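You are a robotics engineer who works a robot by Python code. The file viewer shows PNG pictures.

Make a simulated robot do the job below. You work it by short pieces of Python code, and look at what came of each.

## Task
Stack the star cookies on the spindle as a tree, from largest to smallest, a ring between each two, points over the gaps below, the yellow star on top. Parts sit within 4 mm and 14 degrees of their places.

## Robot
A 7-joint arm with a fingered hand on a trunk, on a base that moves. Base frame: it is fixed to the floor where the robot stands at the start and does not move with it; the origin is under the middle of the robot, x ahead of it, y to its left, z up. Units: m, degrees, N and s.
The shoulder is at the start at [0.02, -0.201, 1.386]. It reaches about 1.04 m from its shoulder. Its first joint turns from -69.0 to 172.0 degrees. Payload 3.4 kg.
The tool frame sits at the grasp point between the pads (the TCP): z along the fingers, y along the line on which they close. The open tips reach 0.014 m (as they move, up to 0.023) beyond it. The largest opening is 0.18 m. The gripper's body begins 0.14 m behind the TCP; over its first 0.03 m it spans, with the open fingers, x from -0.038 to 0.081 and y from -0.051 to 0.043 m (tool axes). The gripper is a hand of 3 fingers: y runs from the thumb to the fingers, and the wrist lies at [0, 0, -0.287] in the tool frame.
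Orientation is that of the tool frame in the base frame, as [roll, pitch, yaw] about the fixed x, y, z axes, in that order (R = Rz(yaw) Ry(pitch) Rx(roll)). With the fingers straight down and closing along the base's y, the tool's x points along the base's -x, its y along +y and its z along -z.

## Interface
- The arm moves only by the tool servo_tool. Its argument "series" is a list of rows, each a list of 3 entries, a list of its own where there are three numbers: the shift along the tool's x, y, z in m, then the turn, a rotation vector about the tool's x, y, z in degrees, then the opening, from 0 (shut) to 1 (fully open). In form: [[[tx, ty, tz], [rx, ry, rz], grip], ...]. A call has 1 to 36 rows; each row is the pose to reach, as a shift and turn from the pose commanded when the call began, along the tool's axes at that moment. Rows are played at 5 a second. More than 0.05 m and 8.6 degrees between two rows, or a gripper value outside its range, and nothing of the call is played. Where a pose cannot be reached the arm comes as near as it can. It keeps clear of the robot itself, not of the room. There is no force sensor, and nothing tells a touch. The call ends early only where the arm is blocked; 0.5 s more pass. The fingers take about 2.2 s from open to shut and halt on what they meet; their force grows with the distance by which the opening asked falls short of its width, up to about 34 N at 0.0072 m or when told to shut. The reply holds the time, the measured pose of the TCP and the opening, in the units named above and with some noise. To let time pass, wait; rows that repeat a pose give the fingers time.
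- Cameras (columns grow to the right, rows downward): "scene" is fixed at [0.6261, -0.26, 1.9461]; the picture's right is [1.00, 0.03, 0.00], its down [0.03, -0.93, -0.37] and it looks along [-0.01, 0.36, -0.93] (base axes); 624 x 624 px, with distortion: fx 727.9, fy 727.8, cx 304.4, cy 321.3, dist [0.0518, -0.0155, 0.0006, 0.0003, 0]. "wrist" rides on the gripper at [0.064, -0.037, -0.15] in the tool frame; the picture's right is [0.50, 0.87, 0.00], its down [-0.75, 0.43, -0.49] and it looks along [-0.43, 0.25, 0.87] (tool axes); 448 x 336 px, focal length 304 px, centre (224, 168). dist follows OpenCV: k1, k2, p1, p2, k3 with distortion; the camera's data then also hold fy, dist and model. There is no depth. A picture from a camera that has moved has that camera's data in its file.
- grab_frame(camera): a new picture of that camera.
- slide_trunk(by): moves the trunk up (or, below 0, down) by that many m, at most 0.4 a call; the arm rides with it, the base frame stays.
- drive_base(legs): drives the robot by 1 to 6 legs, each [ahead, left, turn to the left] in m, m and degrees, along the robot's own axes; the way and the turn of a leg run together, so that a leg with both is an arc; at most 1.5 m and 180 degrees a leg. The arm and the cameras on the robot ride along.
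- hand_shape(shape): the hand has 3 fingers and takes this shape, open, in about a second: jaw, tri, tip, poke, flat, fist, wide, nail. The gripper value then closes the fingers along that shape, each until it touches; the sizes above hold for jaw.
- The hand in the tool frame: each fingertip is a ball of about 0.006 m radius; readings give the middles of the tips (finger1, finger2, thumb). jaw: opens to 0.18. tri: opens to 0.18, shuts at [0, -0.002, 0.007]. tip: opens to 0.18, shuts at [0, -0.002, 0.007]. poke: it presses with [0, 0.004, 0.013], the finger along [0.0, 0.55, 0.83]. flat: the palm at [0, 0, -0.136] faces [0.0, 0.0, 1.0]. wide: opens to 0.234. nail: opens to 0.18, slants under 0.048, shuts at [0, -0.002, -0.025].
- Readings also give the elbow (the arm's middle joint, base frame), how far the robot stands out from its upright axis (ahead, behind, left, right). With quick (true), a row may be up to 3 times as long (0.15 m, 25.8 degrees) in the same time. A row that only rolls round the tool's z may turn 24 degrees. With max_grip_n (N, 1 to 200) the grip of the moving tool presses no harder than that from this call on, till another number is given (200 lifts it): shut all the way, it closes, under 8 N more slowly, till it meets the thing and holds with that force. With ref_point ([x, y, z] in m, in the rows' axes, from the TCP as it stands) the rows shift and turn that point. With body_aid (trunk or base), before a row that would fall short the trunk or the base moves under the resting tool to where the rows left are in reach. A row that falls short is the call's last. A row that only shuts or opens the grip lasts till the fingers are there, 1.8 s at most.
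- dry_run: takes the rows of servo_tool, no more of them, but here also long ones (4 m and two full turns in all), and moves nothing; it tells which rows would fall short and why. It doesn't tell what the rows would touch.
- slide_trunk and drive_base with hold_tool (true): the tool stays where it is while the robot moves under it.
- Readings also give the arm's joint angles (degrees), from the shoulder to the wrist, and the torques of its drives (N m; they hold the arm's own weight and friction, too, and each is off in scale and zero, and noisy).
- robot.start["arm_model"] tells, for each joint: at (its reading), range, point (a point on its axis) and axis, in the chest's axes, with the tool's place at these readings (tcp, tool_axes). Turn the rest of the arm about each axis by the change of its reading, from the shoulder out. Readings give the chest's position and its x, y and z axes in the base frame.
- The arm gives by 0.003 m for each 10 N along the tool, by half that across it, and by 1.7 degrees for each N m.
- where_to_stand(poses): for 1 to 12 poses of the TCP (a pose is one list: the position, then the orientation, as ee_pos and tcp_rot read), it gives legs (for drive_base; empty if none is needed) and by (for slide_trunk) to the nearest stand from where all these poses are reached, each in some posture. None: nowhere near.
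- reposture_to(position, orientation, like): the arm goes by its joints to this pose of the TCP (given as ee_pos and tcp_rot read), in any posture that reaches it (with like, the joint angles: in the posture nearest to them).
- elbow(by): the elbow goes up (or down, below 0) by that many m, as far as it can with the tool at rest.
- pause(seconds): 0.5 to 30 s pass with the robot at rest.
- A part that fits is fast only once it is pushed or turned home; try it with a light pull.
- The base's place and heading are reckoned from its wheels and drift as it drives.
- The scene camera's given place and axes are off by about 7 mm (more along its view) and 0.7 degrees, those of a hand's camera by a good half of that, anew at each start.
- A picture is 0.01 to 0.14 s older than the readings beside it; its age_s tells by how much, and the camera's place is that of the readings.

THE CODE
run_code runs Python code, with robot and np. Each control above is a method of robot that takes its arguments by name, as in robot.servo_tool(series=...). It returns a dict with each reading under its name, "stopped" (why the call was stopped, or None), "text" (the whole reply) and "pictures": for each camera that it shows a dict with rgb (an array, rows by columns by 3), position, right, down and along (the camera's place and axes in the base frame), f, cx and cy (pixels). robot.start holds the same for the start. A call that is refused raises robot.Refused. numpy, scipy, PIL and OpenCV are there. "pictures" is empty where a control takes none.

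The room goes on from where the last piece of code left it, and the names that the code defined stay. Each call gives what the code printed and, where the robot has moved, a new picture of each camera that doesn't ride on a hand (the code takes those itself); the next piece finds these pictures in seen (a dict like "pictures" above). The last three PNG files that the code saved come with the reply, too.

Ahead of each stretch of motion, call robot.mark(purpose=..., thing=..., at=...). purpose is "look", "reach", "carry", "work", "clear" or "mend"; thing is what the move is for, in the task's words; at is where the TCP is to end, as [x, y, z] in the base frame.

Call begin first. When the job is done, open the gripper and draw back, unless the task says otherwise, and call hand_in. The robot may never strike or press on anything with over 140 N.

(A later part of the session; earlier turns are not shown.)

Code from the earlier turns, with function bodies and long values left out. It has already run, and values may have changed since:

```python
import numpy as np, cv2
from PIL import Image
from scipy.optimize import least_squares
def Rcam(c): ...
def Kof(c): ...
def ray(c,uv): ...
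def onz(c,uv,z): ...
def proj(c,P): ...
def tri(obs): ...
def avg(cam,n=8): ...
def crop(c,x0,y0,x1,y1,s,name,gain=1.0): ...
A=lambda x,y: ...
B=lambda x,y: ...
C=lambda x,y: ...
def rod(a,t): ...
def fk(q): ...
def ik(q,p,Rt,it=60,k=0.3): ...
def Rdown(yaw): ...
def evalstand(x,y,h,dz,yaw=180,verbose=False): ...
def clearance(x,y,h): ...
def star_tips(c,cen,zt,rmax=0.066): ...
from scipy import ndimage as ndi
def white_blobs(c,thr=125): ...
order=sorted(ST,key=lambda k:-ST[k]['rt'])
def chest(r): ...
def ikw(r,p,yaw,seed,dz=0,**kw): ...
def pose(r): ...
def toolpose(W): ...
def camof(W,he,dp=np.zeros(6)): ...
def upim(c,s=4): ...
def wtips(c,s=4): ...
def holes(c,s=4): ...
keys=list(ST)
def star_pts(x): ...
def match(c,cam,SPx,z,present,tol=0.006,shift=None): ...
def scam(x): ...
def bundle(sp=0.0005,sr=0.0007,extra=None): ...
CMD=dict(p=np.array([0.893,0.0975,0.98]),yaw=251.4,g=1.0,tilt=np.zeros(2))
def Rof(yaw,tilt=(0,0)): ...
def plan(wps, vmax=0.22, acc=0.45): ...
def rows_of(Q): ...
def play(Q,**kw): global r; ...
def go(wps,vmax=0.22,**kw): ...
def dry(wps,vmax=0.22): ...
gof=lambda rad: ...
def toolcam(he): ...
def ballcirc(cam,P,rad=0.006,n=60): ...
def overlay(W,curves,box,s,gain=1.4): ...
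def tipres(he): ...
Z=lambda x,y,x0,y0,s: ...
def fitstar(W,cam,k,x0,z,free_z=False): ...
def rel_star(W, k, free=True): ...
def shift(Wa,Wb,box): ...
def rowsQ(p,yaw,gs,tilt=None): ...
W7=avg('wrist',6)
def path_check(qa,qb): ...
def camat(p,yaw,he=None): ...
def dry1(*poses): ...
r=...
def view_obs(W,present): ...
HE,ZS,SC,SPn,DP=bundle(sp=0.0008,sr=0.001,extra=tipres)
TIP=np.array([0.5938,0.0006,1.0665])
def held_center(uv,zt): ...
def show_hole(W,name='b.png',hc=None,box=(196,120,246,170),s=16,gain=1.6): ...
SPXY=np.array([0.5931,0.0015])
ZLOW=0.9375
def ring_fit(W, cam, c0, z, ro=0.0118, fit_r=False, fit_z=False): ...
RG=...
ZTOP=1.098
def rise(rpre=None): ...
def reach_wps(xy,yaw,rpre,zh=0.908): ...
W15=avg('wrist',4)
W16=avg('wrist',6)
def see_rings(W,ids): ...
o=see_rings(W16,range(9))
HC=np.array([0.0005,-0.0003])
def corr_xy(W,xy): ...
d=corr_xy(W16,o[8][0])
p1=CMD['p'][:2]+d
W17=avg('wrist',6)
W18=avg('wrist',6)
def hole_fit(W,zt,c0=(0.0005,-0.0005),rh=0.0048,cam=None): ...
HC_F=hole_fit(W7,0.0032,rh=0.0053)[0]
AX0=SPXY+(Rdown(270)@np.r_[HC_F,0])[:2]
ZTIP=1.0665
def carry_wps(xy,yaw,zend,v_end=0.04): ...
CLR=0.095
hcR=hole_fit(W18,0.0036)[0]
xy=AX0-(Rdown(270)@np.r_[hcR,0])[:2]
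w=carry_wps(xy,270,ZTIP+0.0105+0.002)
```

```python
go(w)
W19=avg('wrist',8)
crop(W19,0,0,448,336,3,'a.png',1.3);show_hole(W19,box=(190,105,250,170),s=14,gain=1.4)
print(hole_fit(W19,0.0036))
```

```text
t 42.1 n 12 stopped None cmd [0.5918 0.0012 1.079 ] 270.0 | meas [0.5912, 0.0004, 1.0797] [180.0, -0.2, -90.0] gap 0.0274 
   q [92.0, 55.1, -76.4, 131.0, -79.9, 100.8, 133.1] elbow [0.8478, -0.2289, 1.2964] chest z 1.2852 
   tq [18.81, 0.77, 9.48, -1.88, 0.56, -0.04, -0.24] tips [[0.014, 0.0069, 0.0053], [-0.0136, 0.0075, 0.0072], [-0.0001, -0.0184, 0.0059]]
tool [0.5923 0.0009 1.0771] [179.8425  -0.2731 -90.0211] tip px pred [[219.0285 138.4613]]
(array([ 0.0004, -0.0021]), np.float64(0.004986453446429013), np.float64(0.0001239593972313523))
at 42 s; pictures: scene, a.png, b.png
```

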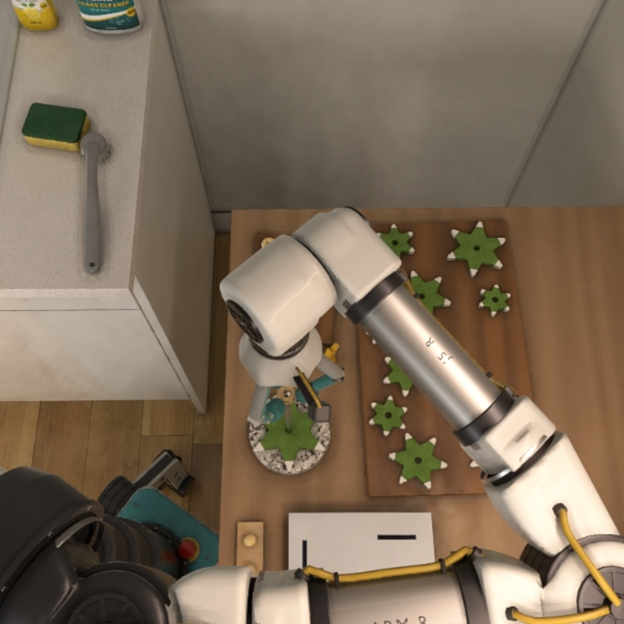

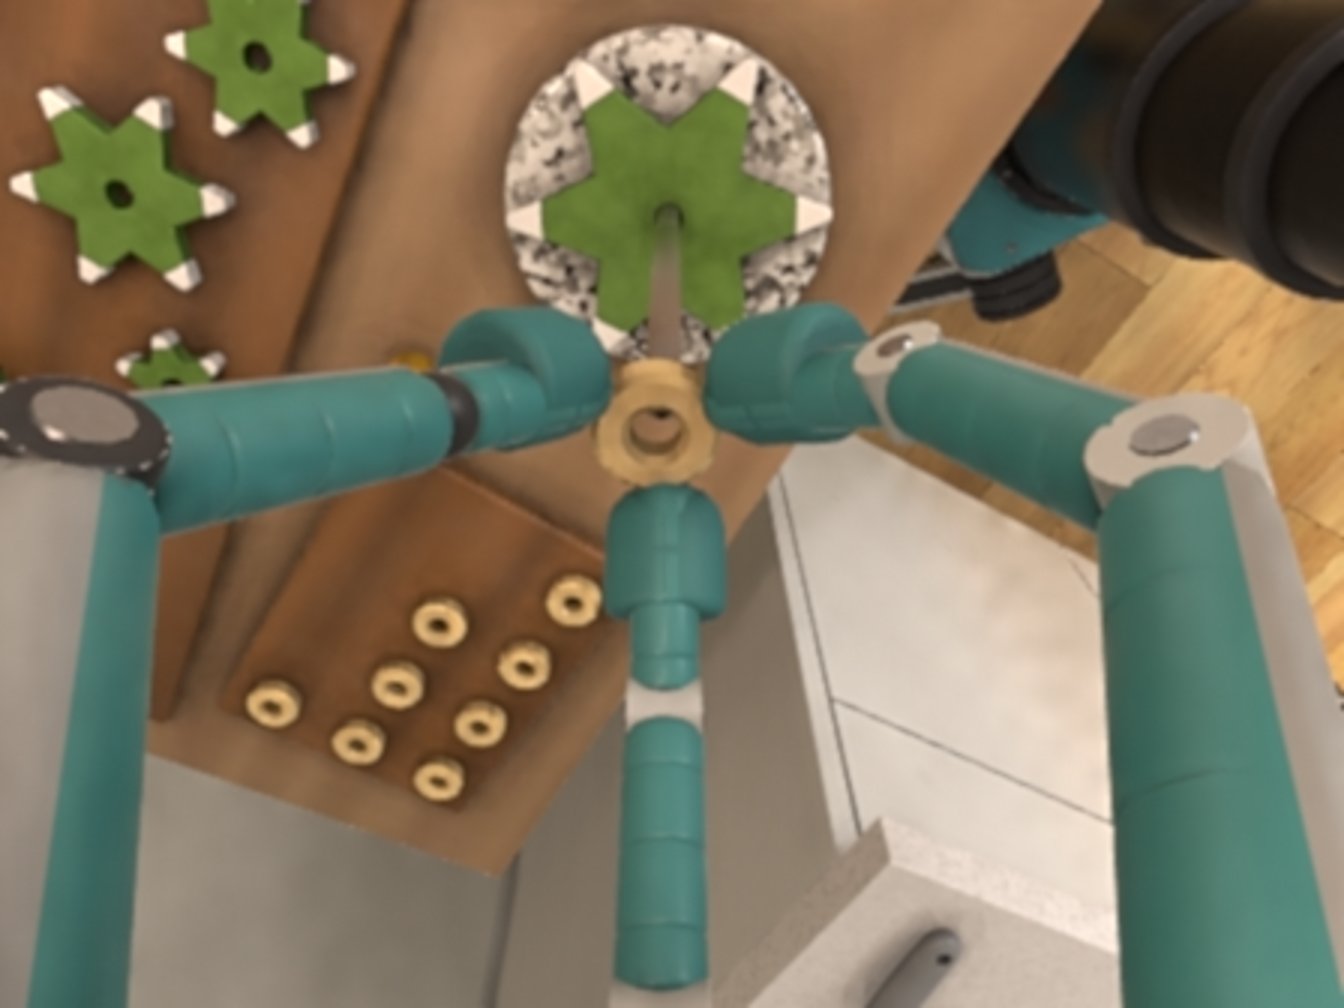

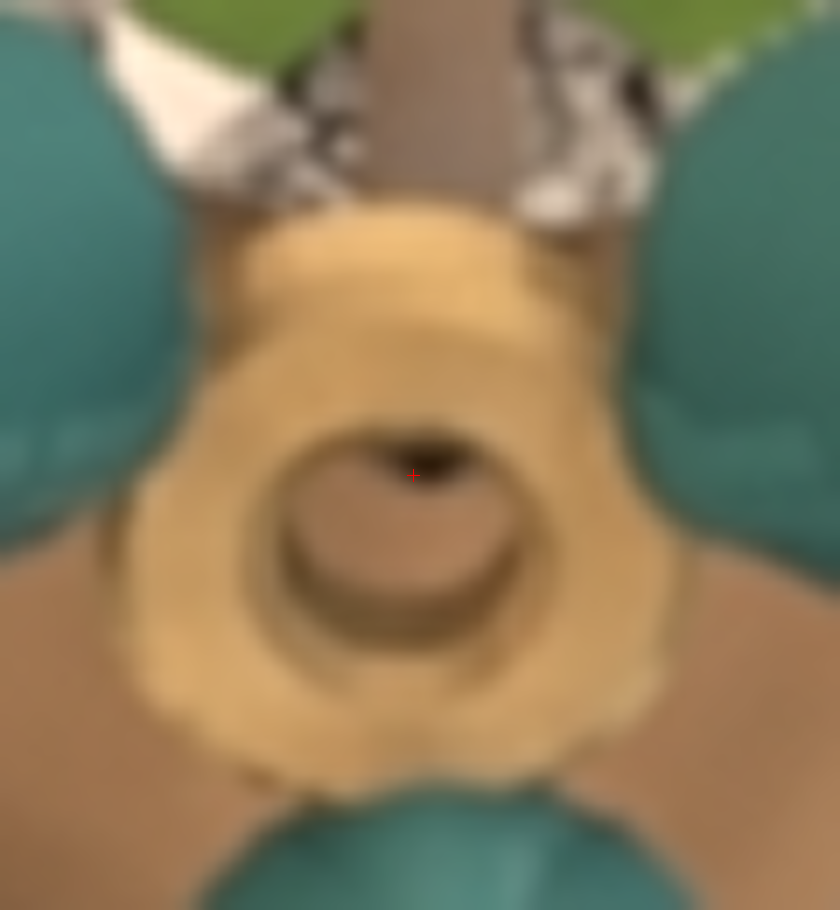

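```python
DRIFT=np.array([0.0008,0.0004])/0.13
def thread(tip_uv,hole_uv,z_hole,z_tip,zrel,v=0.075):
    tc=toolcam(HE);e=(onz(tc,tip_uv,z_tip)[0]-onz(tc,hole_uv,z_hole)[0]);e[2]=0
    d=(Rdown(CMD['yaw'])@e)[:2];print('correction',d);assert np.linalg.norm(d)<0.004
    p=CMD['p'][:2]+d;z0=CMD['p'][2]
    zmid=max(z0-0.016,zrel+0.002)
    return go([dict(p=[*p,z0-0.002],v=0.02,blend=0.001),dict(p=[*p,zmid],v=0.04,blend=0.001),dict(p=[*(p+DRIFT*(1.07-zrel)),zrel],v=v)])
thread((219.9,137.1),(218.1,143.1),0.0036,0.0125,ZLOW)
W20=avg('wrist',6)
crop(W20,0,0,448,336,3,'a.png',1.3);crop(W20,190,105,250,170,14,'b.png',1.4)
```

```text
correction [-0.0009 -0.0002]
t 44.9 n 12 stopped None cmd [0.5917 0.0014 0.9375] 270.0 | meas [0.5926, 0.0013, 0.9385] [180.0, -0.2, -90.0] gap 0.0253 
   q [78.8, 56.6, -86.3, 131.9, -99.3, 89.9, 131.2] elbow [0.8467, -0.2434, 1.2342] chest z 1.2828 
   tq [19.1, 3.45, 9.98, -0.56, 0.07, 0.04, -0.22] tips [[0.0135, 0.0072, 0.006], [-0.0114, 0.0086, 0.0053], [0.0003, -0.0163, 0.0065]]
at 45 s; pictures: scene, a.png, b.png
```

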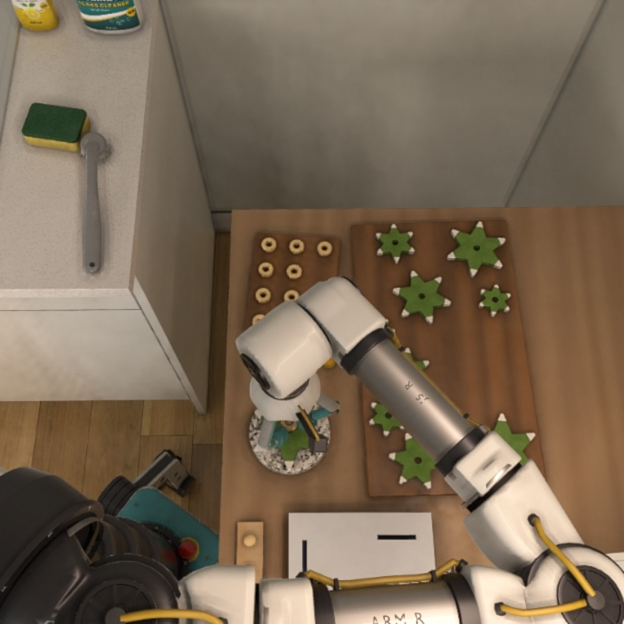

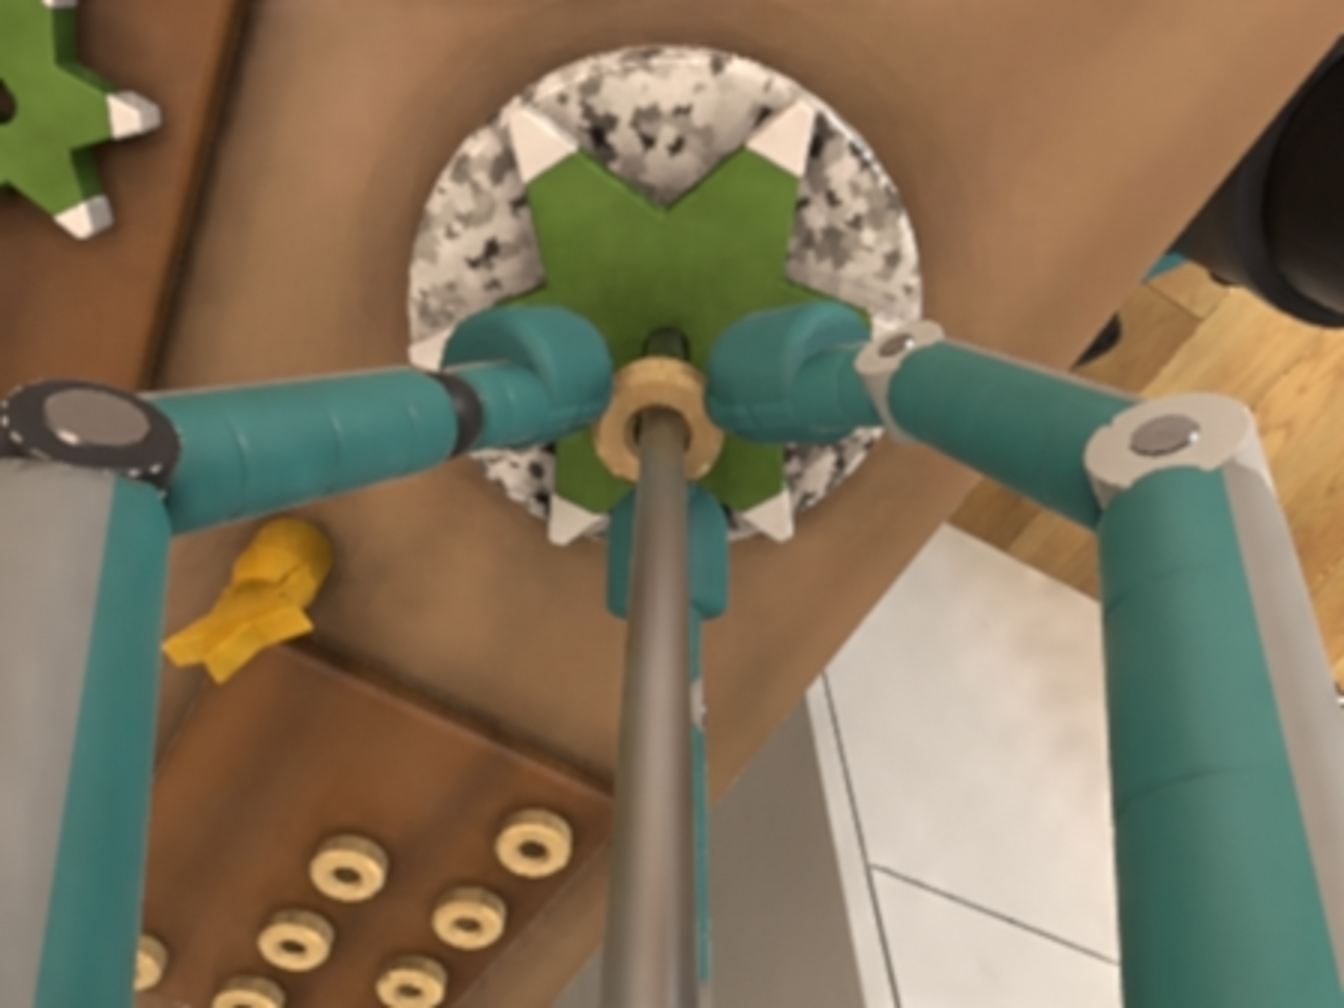

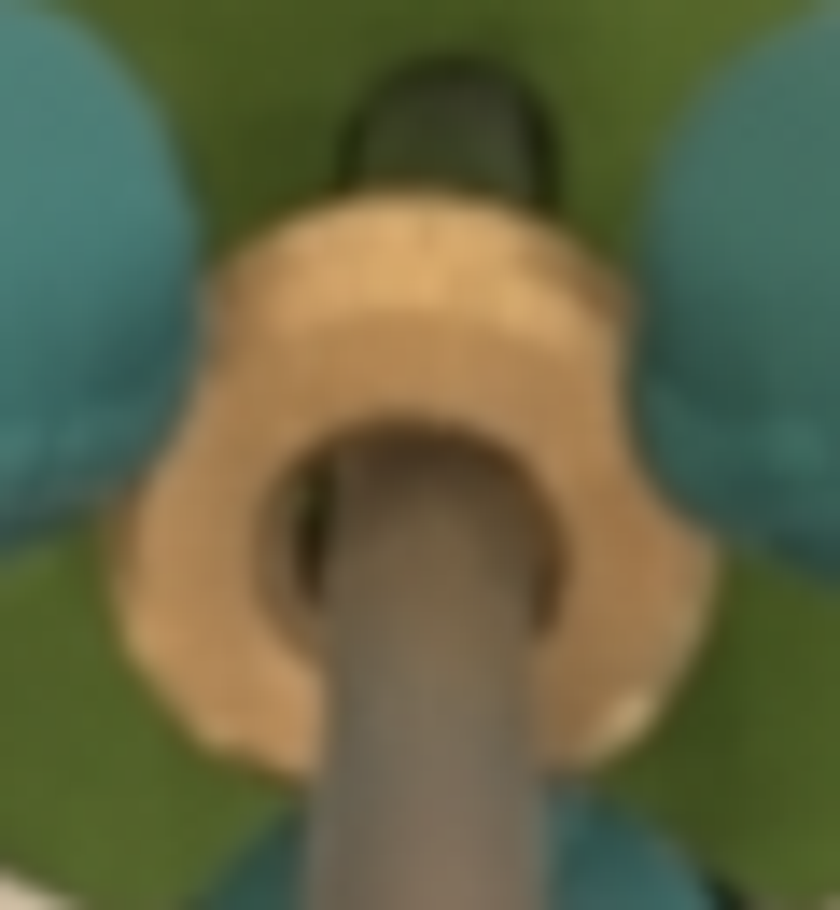

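```python
DRIFT=np.zeros(2)
placed=['f']
def rgrip(k): return 0.0357-(SPn['f'][3]-SPn[k][3])*0.56
def star_poly(k):
    x=SPn[k];ro=x[3]*1.135;ri=rgrip(k)-0.0045;a=np.radians(x[2]+30*np.arange(13));rr=np.where(np.arange(13)%2==0,ro,ri)
    V=x[:2]+np.c_[rr*np.cos(a),rr*np.sin(a)];return np.concatenate([np.linspace(V[i],V[i+1],12) for i in range(12)])
def finger_clear(k,yaw,rpre):
    others=[star_poly(o) for o in keys if o!=k and o not in placed]
    if not others: return 1
    O=np.concatenate(others);m=1
    for a in np.radians(yaw+90+np.array([0,120,240])):
        c=SPn[k][:2]+(rpre+0.005)*np.array([np.cos(a),np.sin(a)]);m=min(m,np.linalg.norm(O-c,axis=1).min()-0.012)
    return m
pl=list(placed)
for k in order[1:]:
    ys=[y for y in SPn[k][2]+60*np.arange(3,7) if 225<y<335]
    print(k,SPn[k],'rgrip %.4f'%rgrip(k),[(round(float(y)),round(float(finger_clear(k,y,rgrip(k)+0.009)),3)) for y in ys]);placed.append(k)
placed=pl
def release(thing,rad):
    robot.mark(purpose='clear',thing=thing,at=[float(CMD['p'][0]),float(CMD['p'][1]),ZTOP])
    Q1=rowsQ(CMD['p'],CMD['yaw'],[gof(rad)])
    g=CMD['g'];CMD['g']=gof(rad);Q2=plan([dict(p=[CMD['p'][0],CMD['p'][1],ZTOP])]);CMD['g']=g
    return play(np.r_[Q1,Q2])
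def reach_star(k,yaw,thing):
    robot.mark(purpose='reach',thing=thing,at=[float(SPn[k][0]),float(SPn[k][1]),0.884])
    w=reach_wps(SPn[k][:2],yaw,rgrip(k)+0.009);t=dry(w);assert t.startswith('every'),t
    go(w);W=avg('wrist',6);t=rel_star(W,k);return W,t
release('ring',0.023)
Wt=avg('wrist',4);crop(Wt,124,0,324,150,5,'a.png',1.3)
W21,t21=reach_star('j',240+SPn['j'][2],'second star cookie')
crop(W21,0,0,448,336,3,'b.png',1.3)
```

```text
j [ 0.9054 -0.023  26.1701  0.0476] rgrip 0.0338 [(266, 0.046), (326, 0.032)]
b [ 0.8937  0.3082 18.9045  0.0442] rgrip 0.0319 [(259, 0.024), (319, 0.013)]
c [  0.8001   0.2215 -14.1474   0.0408] rgrip 0.0300 [(226, 0.019), (286, 0.02)]
i [ 0.7809 -0.0401 -9.6055  0.0374] rgrip 0.0281 [(230, 0.012), (290, 0.004)]
g [ 0.7703  0.0954 24.7497  0.0339] rgrip 0.0261 [(265, -0.006), (325, 0.016)]
a [  0.7612   0.3179 -27.2814   0.0305] rgrip 0.0242 [(273, 0.09), (333, 0.099)]
h [ 0.7402  0.0265 21.6972  0.0271] rgrip 0.0223 [(262, 0.07), (322, 0.077)]
d [ 0.9154  0.2162 20.1419  0.0236] rgrip 0.0203 [(260, 0.129), (320, 0.128)]
e [0.7325 0.1619 0.5449 0.0201] rgrip 0.0184 [(241, 1.0), (301, 1.0)]
t 47.8 n 8 stopped None cmd [0.5917 0.0014 1.098 ] 270.0 | meas [0.591, 0.0019, 1.0956] [179.8, 0.1, -90.1] gap 0.0339 
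   q [94.2, 54.5, -75.2, 130.2, -77.3, 102.1, 133.3] elbow [0.8458, -0.2225, 1.3037] chest z 1.2825 
   tq [20.27, -0.23, 10.25, -2.49, 0.72, 0.14, -0.14] tips [[0.0192, 0.012, 0.0066], [-0.02, 0.0105, 0.0072], [-0.0004, -0.0232, 0.008]]
t 51.3 n 12 stopped None cmd [ 0.9054 -0.023   0.908 ] 266.2 | meas [0.9048, -0.0231, 0.9069] [179.9, 0.0, -93.9] gap 0.0732 
   q [71.0, 75.2, -79.5, 93.3, -95.8, 81.6, 78.1] elbow [0.8342, -0.3673, 1.2546] chest z 1.2936 
   tq [18.76, 6.91, 13.35, -0.35, 0.68, 0.1, -0.15] tips [[0.037, 0.0213, 0.007], [-0.0364, 0.0209, 0.0073], [0.0006, -0.0418, 0.0069]]
star j world [ 0.9062 -0.0228 25.9287  0.8811] tool frame [ 0.0008 -0.0005  0.0271] n 5 rms 0.20 tool [ 0.9058 -0.0219  0.9082] [179.8846  -0.1819 -93.9336]
at 51 s; pictures: scene, a.png, b.png
```

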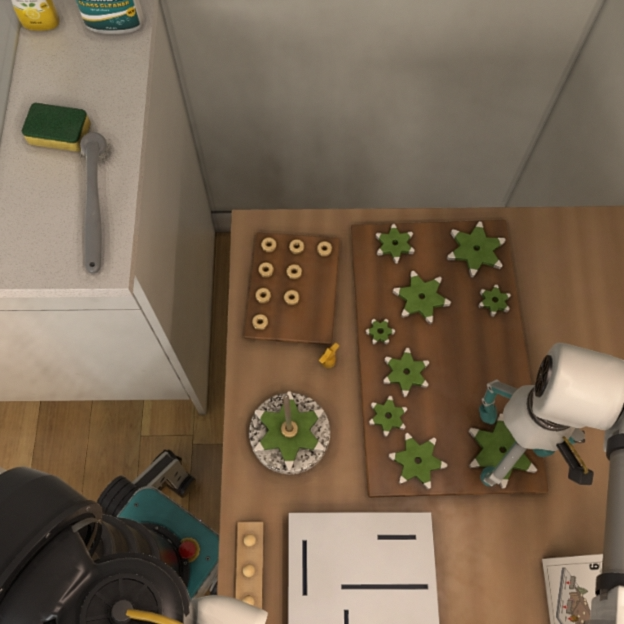

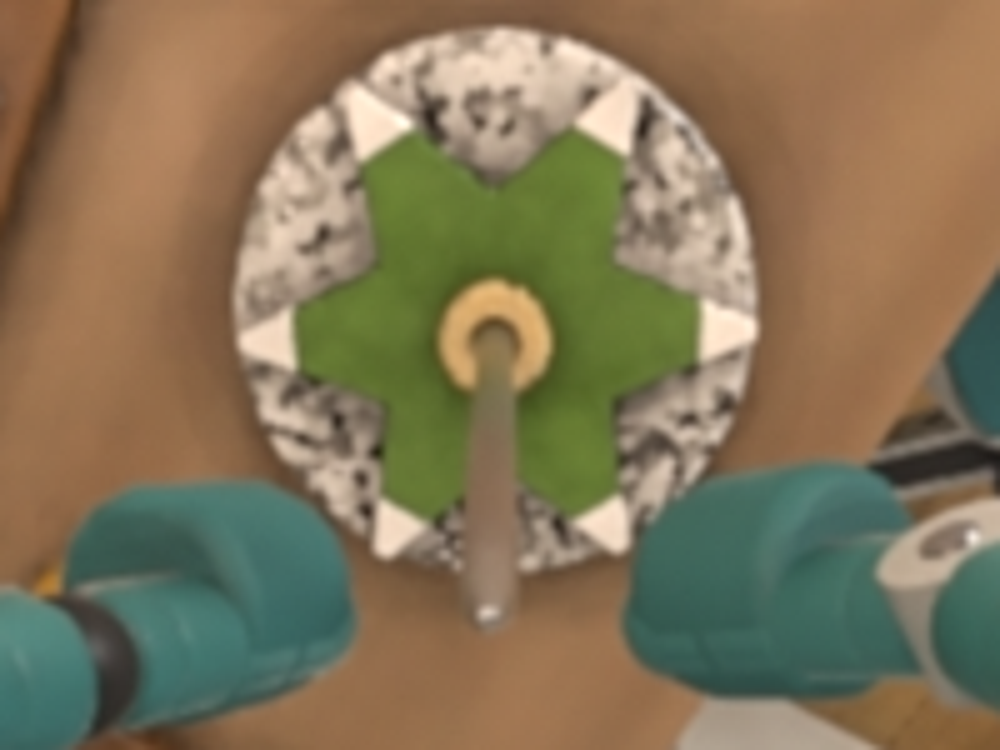

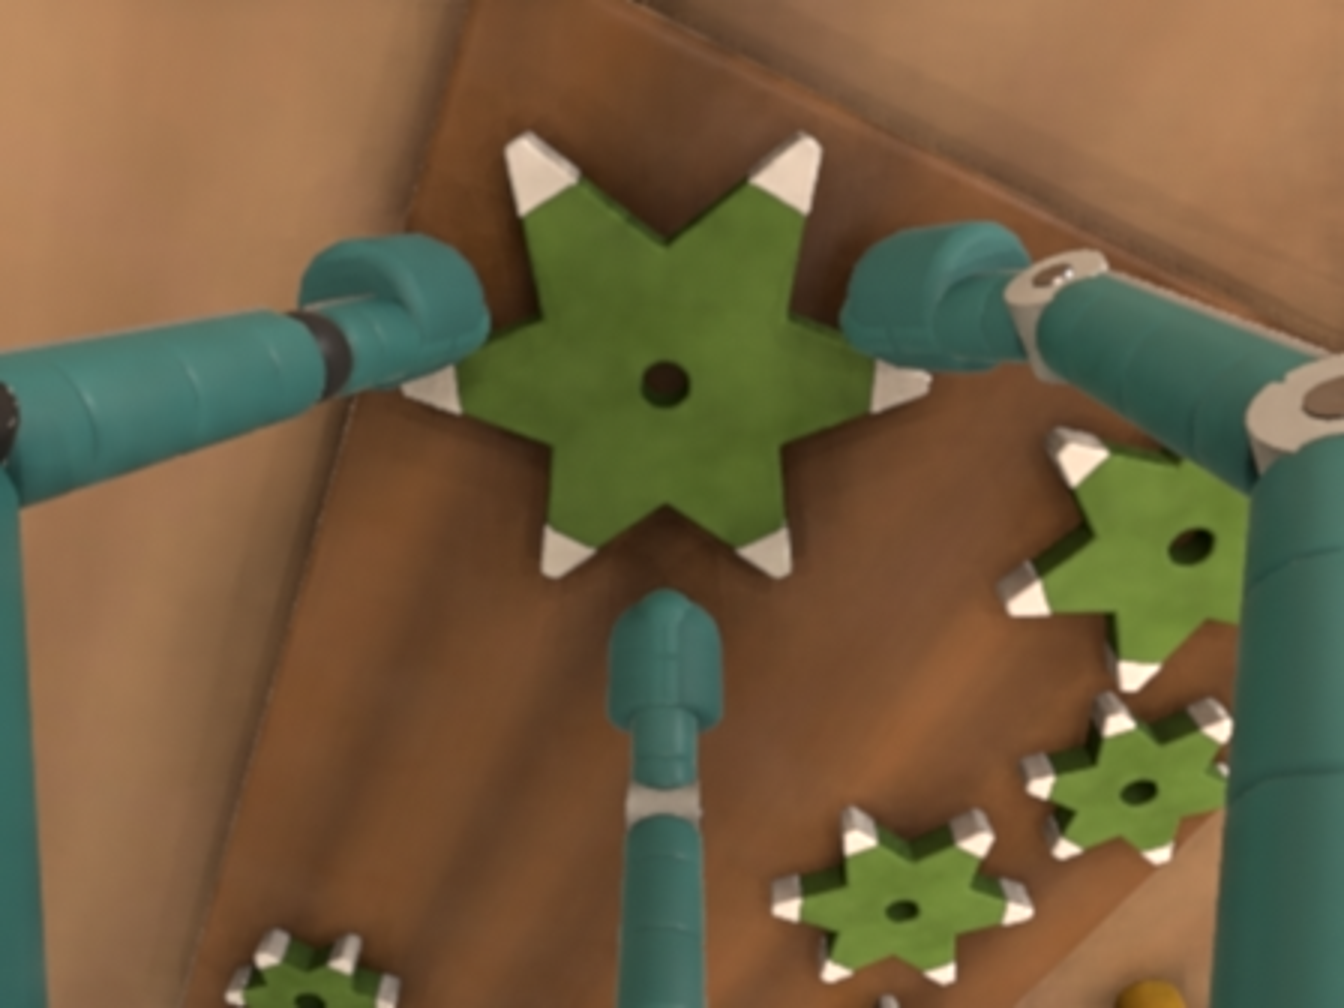

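```python
def grasp_star(k,W,t,press=0.0005):
    p,R=toolpose(W);d=(R@(t-np.r_[HC,0]));xy=CMD['p'][:2]+d[:2];z=CMD['p'][2]-(t[2]-0.0035)-press
    print('grasp at',xy,z);assert abs(z-0.8835)<0.003 and np.linalg.norm(d[:2])<0.006
    Q=plan([dict(p=[*xy,z+0.011],blend=0.004,v=0.08),dict(p=[*xy,z],v=0.035)])
    play(np.r_[Q,rowsQ([*xy,z],CMD['yaw'],[gof(rgrip(k)+0.004),0.0])],max_grip_n=8)
    Wg=avg('wrist',6);h=hole_fit(Wg,0.0032,rh=0.0051);print('held',h,'gap expected %.4f'%(2*(rgrip(k)-0.006)))
    assert abs(r['finger_gap']-2*(rgrip(k)-0.006))<0.005 and h[2]<0.0003
    return Wg,h[0]
def carry(thing,hc,yaw,zb,zrel):
    xy=AX0-(Rdown(yaw)@np.r_[hc,0])[:2]
    robot.mark(purpose='carry',thing=thing,at=[*map(float,xy),zrel])
    w=carry_wps(xy,yaw,ZTIP+zb+0.0005);t=dry(w);assert t.startswith('every'),t
    go(w);W=avg('wrist',8)
    crop(W,0,0,448,336,2,'a.png',1.3);show_hole(W,box=(200,120,244,164),s=20,gain=1.5)
    return W
Wg,hc_=grasp_star('j',W21,t21)
CLR=0.11
Wh=carry('second star cookie',hc_,300,0.0115,ZLOW)
```

```text
grasp at [ 0.9055 -0.0235] 0.8839168209906954
t 53.3 n 5 stopped None cmd [ 0.9055 -0.0235  0.8839] 266.2 | meas [0.9055, -0.0227, 0.8849] [179.8, 0.0, -94.0] gap 0.0559 
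   q [68.8, 74.4, -80.2, 91.9, -96.5, 78.9, 77.8] elbow [0.8372, -0.3649, 1.2497] chest z 1.2937 
   tq [17.37, 7.41, 12.0, -0.67, 0.53, 0.05, -0.22] tips [[0.0288, 0.0166, 0.0071], [-0.0286, 0.0168, 0.0073], [0.0007, -0.0341, 0.0062]]
held (array([ 0.0005, -0.0006]), np.float64(0.0051597797133368225), np.float64(3.662559145472307e-05)) gap expected 0.0556
t 56.7 n 14 stopped None cmd [0.5927 0.0012 1.0785] 300.0 | meas [0.5926, 0.001, 1.08] [-179.9, 0.1, -60.0] gap 0.0554 
   q [86.6, 55.0, -72.0, 131.6, -82.2, 102.6, 103.1] elbow [0.8481, -0.2281, 1.2894] chest z 1.296 
   tq [19.12, 1.53, 10.42, -1.81, 0.59, 0.02, -0.15] tips [[0.0281, 0.016, 0.0064], [-0.0286, 0.0168, 0.0073], [0.0007, -0.0341, 0.0062]]
tool [0.5932 0.0001 1.0786] [179.9053   0.1059 -60.0734] tip px pred [[219.9605 138.5534]]
at 57 s; pictures: scene, a.png, b.png
```

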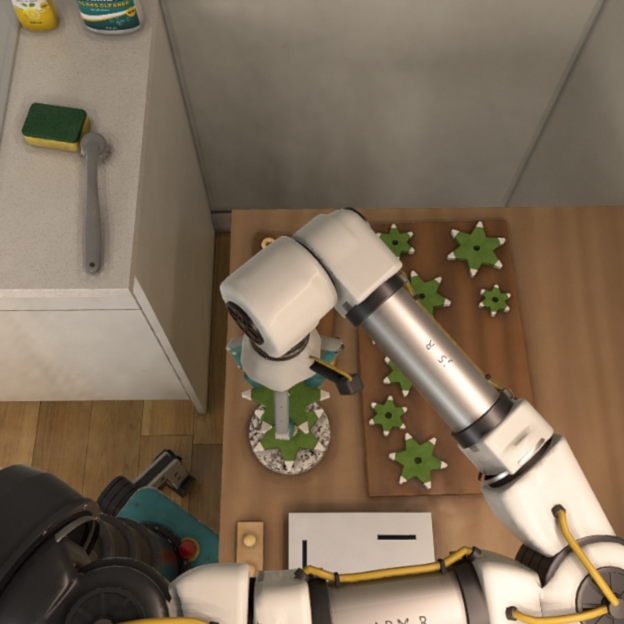

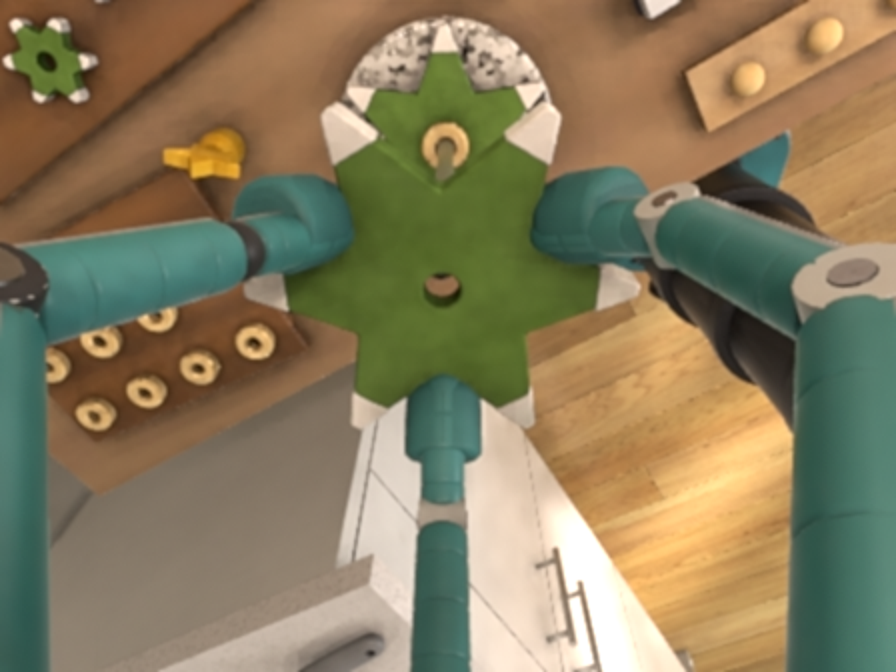

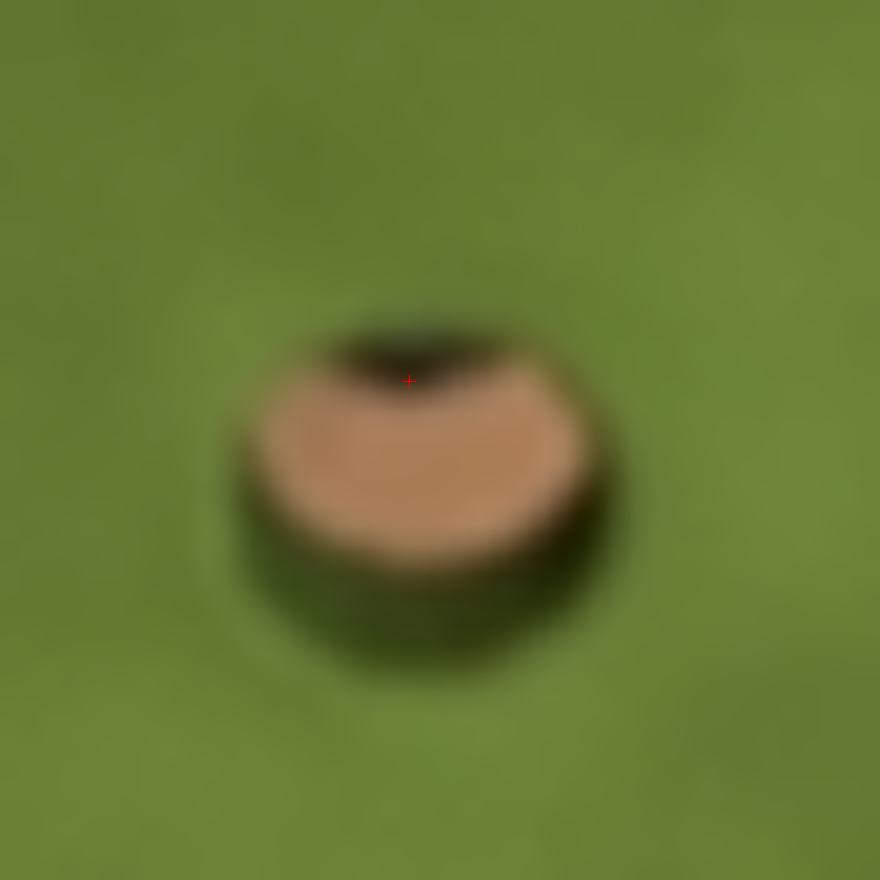

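```python
def montage(Ws,name,s=1.5,gain=1.3):
    a=np.hstack([np.clip(W['rgb'][0:250,90:360]*gain,0,255).astype(np.uint8) for W in Ws]);Image.fromarray(cv2.resize(a,None,fx=s,fy=s,interpolation=cv2.INTER_CUBIC)).save(name)
def reach_ring(i,yaw=278):
    robot.mark(purpose='reach',thing='ring',at=[*map(float,RG[i]),0.883])
    w=reach_wps(RG[i],yaw,0.023);t=dry(w);assert t.startswith('every'),t
    go(w);W=avg('wrist',6);o=see_rings(W,[i]);assert o[i][2]<0.0004 and abs(o[i][1]-0.012)<0.0006
    return W,o[i][0]
def grasp_ring(W,c,z=0.8828):
    d=corr_xy(W,c);assert np.linalg.norm(d)<0.005
    xy=CMD['p'][:2]+d
    Q=plan([dict(p=[*xy,z+0.012],blend=0.004,v=0.08),dict(p=[*xy,z],v=0.035)])
    play(np.r_[Q,rowsQ([*xy,z],CMD['yaw'],[gof(0.020),0.0])],max_grip_n=8)
    Wg=avg('wrist',6);h=hole_fit(Wg,0.0036);print('held',h)
    assert 0.019<r['finger_gap']<0.031 and h[2]<0.0003
    return Wg,h[0]
def down_ok():
    assert abs(r['ee_pos'][2]-CMD['p'][2])<0.004
TREE={}
def do_ring(i,zrel):
    global CLR
    W,c=reach_ring(i);Wg,h=grasp_ring(W,c);CLR=0.095
    return Wg,carry('ring',h,270,0.0105,zrel)
thread((220.1,137.2),(220.9,144.6),0.0032,0.012,ZLOW);down_ok()
Wb=avg('wrist',3)
release('second star cookie',rgrip('j')+0.007);placed.append('j')
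Wt=avg('wrist',6);TREE['j']=Wt
Wg,Wh=do_ring(7,ZLOW)
montage([Wb,Wt,Wg],'c.png',1.8)
```

```text
correction [0.0008 0.0002]
t 59.7 n 12 stopped None cmd [0.5935 0.0014 0.9375] 300.0 | meas [0.5928, 0.0008, 0.9395] [-180.0, 0.1, -60.0] gap 0.0563 
   q [72.9, 56.7, -81.7, 131.6, -101.9, 91.5, 100.1] elbow [0.8418, -0.247, 1.2233] chest z 1.2928 
   tq [19.39, 4.22, 10.6, -0.45, -0.05, -0.16, -0.24] tips [[0.0284, 0.0168, 0.0065], [-0.0286, 0.0168, 0.0073], [0.0, -0.0336, 0.0059]]
t 62.7 n 8 stopped None cmd [0.5935 0.0014 1.098 ] 300.0 | meas [0.592, 0.0018, 1.0977] [-179.9, 0.2, -60.0] gap 0.0689 
   q [88.4, 54.2, -70.5, 130.6, -79.8, 104.2, 103.4] elbow [0.8484, -0.2252, 1.297] chest z 1.294 
   tq [20.37, 0.58, 10.03, -2.23, 0.66, 0.09, -0.12] tips [[0.0367, 0.0206, 0.0074], [-0.0347, 0.0204, 0.0076], [0.0002, -0.0406, 0.0067]]
t 65.2 n 10 stopped None cmd [0.5439 0.1758 0.908 ] 278.0 | meas [0.5462, 0.1741, 0.9071] [-179.9, 0.0, -82.0] gap 0.0329 
   q [77.4, 30.4, -87.6, 103.8, -102.7, 88.6, 121.3] elbow [0.7917, -0.0774, 1.2121] chest z 1.2949 
   tq [26.33, 1.34, 12.12, -0.03, 0.57, -0.02, -0.2] tips [[0.0193, 0.0115, 0.0075], [-0.0201, 0.0116, 0.0066], [-0.0009, -0.0231, 0.0083]]
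ring 7 [0.5434 0.1761] diff [-0.0005  0.0003] r 0.0122 e 0.00015
tool [0.5456 0.1749 0.9078] [-179.851    -0.114   -81.9732]
t 67.7 n 6 stopped None cmd [0.5413 0.1775 0.8828] 278.0 | meas [0.5418, 0.1782, 0.8839] [-179.9, 0.0, -82.0] gap 0.0242 
   q [75.5, 29.4, -88.7, 102.2, -104.8, 86.9, 121.1] elbow [0.7892, -0.0744, 1.2026] chest z 1.2949 
   tq [27.13, 0.82, 12.66, 0.65, 0.62, 0.06, -0.2] tips [[0.0121, 0.0081, 0.0053], [-0.0144, 0.0076, 0.0059], [-0.0005, -0.0153, 0.0056]]
held (array([ 0.0005, -0.0007]), np.float64(0.0046703288341266675), np.float64(8.843879347321566e-05))
t 70.6 n 12 stopped None cmd [0.5928 0.0016 1.0775] 270.0 | meas [0.5932, 0.0013, 1.0782] [179.7, 0.0, -90.1] gap 0.024 
   q [92.9, 55.6, -78.7, 131.2, -80.5, 99.0, 132.6] elbow [0.8478, -0.2327, 1.3072] chest z 1.2942 
   tq [18.95, -0.52, 9.76, -2.22, 0.59, -0.04, -0.15] tips [[0.0121, 0.0081, 0.0053], [-0.0144, 0.0076, 0.0059], [-0.0005, -0.0153, 0.0056]]
tool [0.5914 0.0027 1.078 ] [179.6468  -0.0337 -90.0547] tip px pred [[219.1991 134.5827]]
at 71 s; pictures: scene, a.png, b.png, c.png
```

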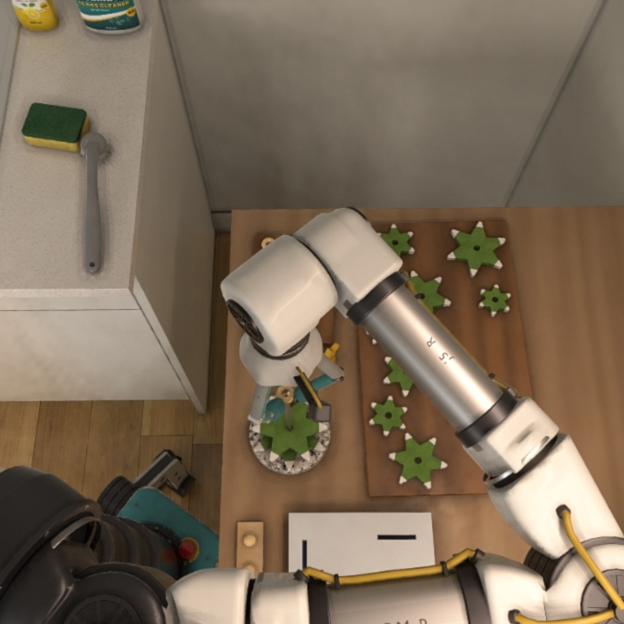

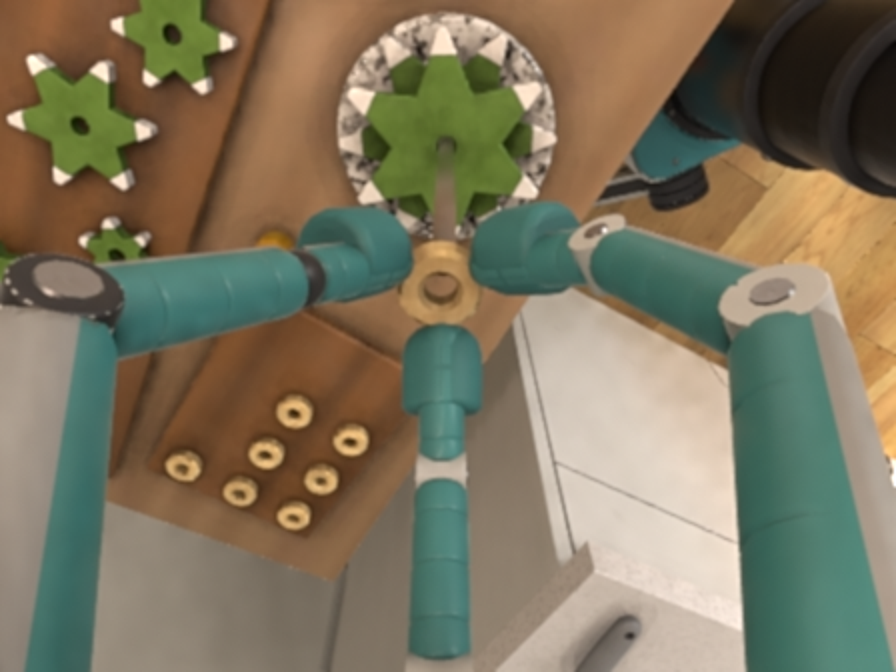

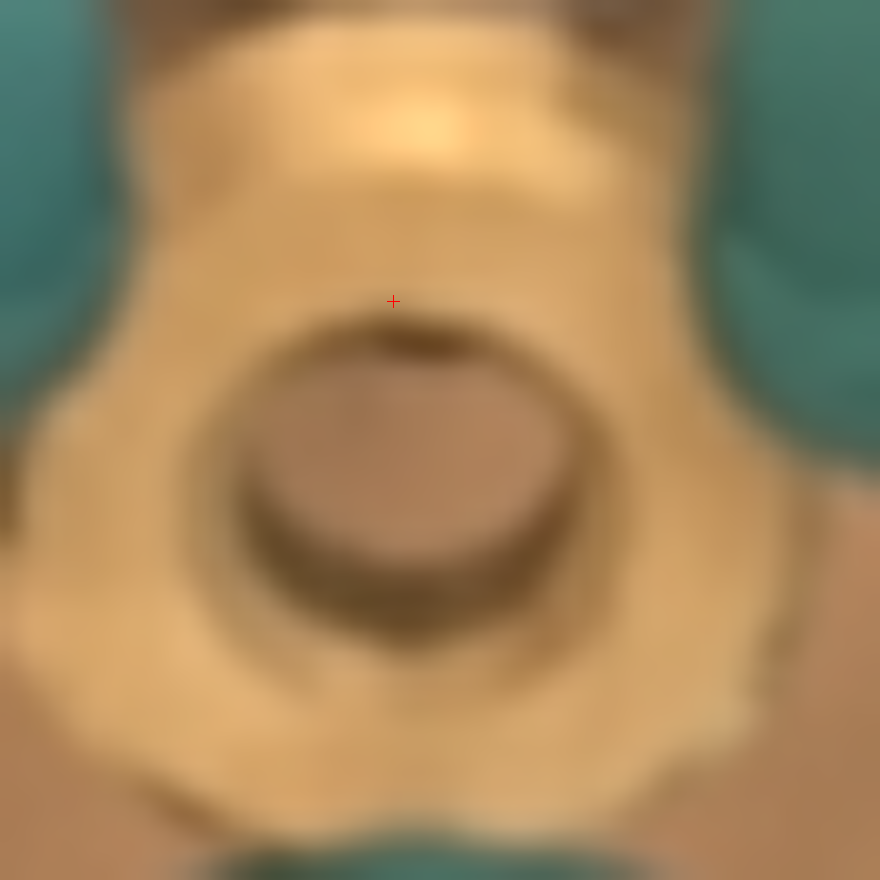

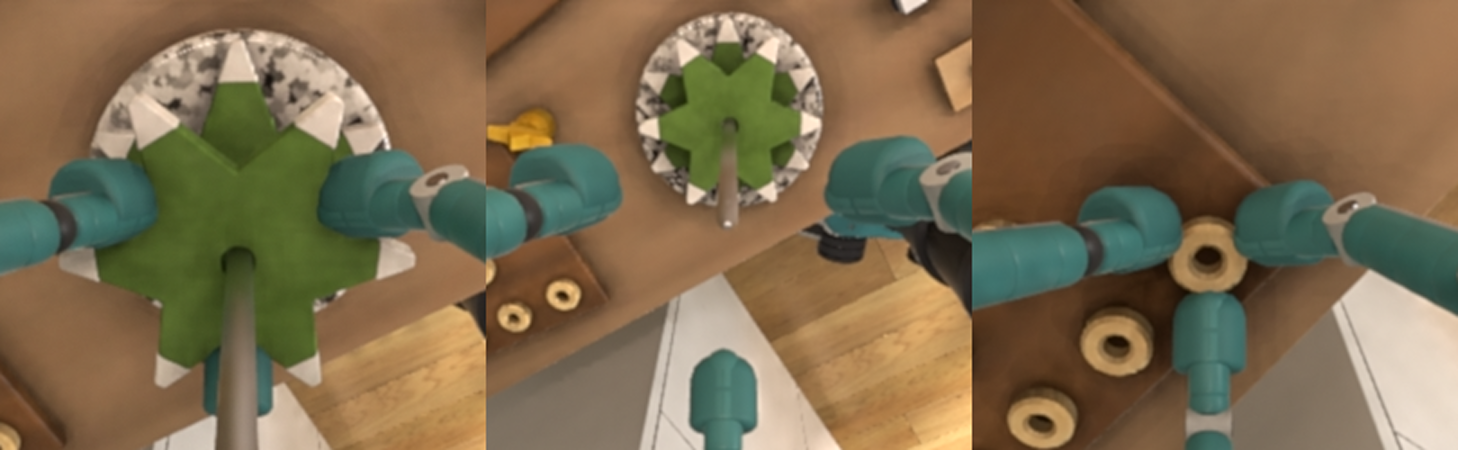

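```python
DRIFT=-np.array([0.0005,0.0004])/0.13
thread((220.9,136.0),(220.1,143.85),0.0036,0.011,ZLOW);down_ok()
Wb=avg('wrist',3)
release('ring',0.023)
Wt=avg('wrist',6)
W,t=reach_star('b',240+SPn['b'][2],'third star cookie')
crop(W,0,0,448,336,2,'a.png',1.3);montage([Wb,Wt],'c.png',2.4)
# heights of the stacked stars from their known sizes
def tree_star(Wv,k,z0,ang0):
    cam=camof(Wv,HE);t=wtips(Wv);x=np.array([TIP[0],TIP[1],ang0,z0])
    for tol in (0.005,0.003):
        P=np.c_[star_pts([x[0],x[1],x[2],SPn[k][3]]),np.full(7,x[3])][1:];T=onz(cam,t[:,:2],x[3])
        D=np.linalg.norm(P[:,None]-T[None],axis=2);sel=[(j,D[j].argmin()) for j in range(6) if D[j].min()<tol]
        if len(sel)<3: return None
        s=least_squares(lambda x:(proj(cam,np.c_[star_pts([x[0],x[1],x[2],SPn[k][3]]),np.full(7,x[3])][1:][[j for j,_ in sel]])-t[[i for _,i in sel],:2]).ravel(),x,x_scale=[1e-3,1e-3,1,1e-3],loss='soft_l1',f_scale=0.3);x=s.x
    return x,len(sel),round(float(np.sqrt((s.fun**2).mean())),2)
print(tree_star(Wt,'j',0.907,0),tree_star(TREE['j'],'j',0.907,0),tree_star(Wt,'f',0.891,30),tree_star(W15,'f',0.891,30))
```

```text
correction [ 0.0004 -0.0015]
t 73.6 n 12 stopped None cmd [ 0.5927 -0.0003  0.9375] 270.0 | meas [0.5921, -0.0014, 0.9378] [179.7, 0.0, -90.1] gap 0.0243 
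   q [80.1, 57.3, -88.7, 132.2, -99.7, 88.1, 131.2] elbow [0.8461, -0.2453, 1.2463] chest z 1.2878 
   tq [18.14, 3.16, 9.56, 0.05, 0.55, 0.1, -0.23] tips [[0.0119, 0.0073, 0.0056], [-0.014, 0.0073, 0.0058], [-0.0005, -0.0153, 0.0056]]
t 76.6 n 8 stopped None cmd [ 0.5927 -0.0003  1.098 ] 270.0 | meas [0.5926, -0.0003, 1.0992] [179.7, 0.1, -90.1] gap 0.034 
   q [98.1, 55.7, -78.2, 130.4, -75.5, 100.6, 132.6] elbow [0.8482, -0.2356, 1.3132] chest z 1.2785 
   tq [19.92, -1.67, 10.1, -2.55, 0.69, 0.12, -0.21] tips [[0.0199, 0.0112, 0.0072], [-0.0208, 0.0123, 0.0066], [-0.0001, -0.023, 0.0064]]
t 79.8 n 14 stopped None cmd [0.8937 0.3082 0.908 ] 258.9 | meas [0.8927, 0.3088, 0.9085] [179.8, -0.3, -100.9] gap 0.0691 
   q [84.0, 22.2, -85.3, 30.4, -95.1, 85.3, 75.1] elbow [0.7633, -0.0259, 1.2326] chest z 1.2762 
   tq [35.9, 1.55, 6.57, -0.35, 0.55, 0.02, -0.13] tips [[0.0359, 0.0214, 0.0063], [-0.0363, 0.0198, 0.0069], [-0.0003, -0.0417, 0.0064]]
star b world [ 0.8914  0.3087 18.6297  0.8806] tool frame [0.0006 0.0001 0.0279] n 5 rms 0.16 tool [0.8918 0.3094 0.9085] [ 179.7583   -0.2181 -100.9521]
(array([ 0.5955, -0.0019,  1.5433,  0.9117]), 4, 0.59) (array([ 0.5963, -0.0017,  1.7884,  0.914 ]), 4, 0.3) (array([ 0.5946, -0.0021, 30.6994,  0.9019]), 3, 0.05) None
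at 80 s; pictures: scene, a.png, c.png
```

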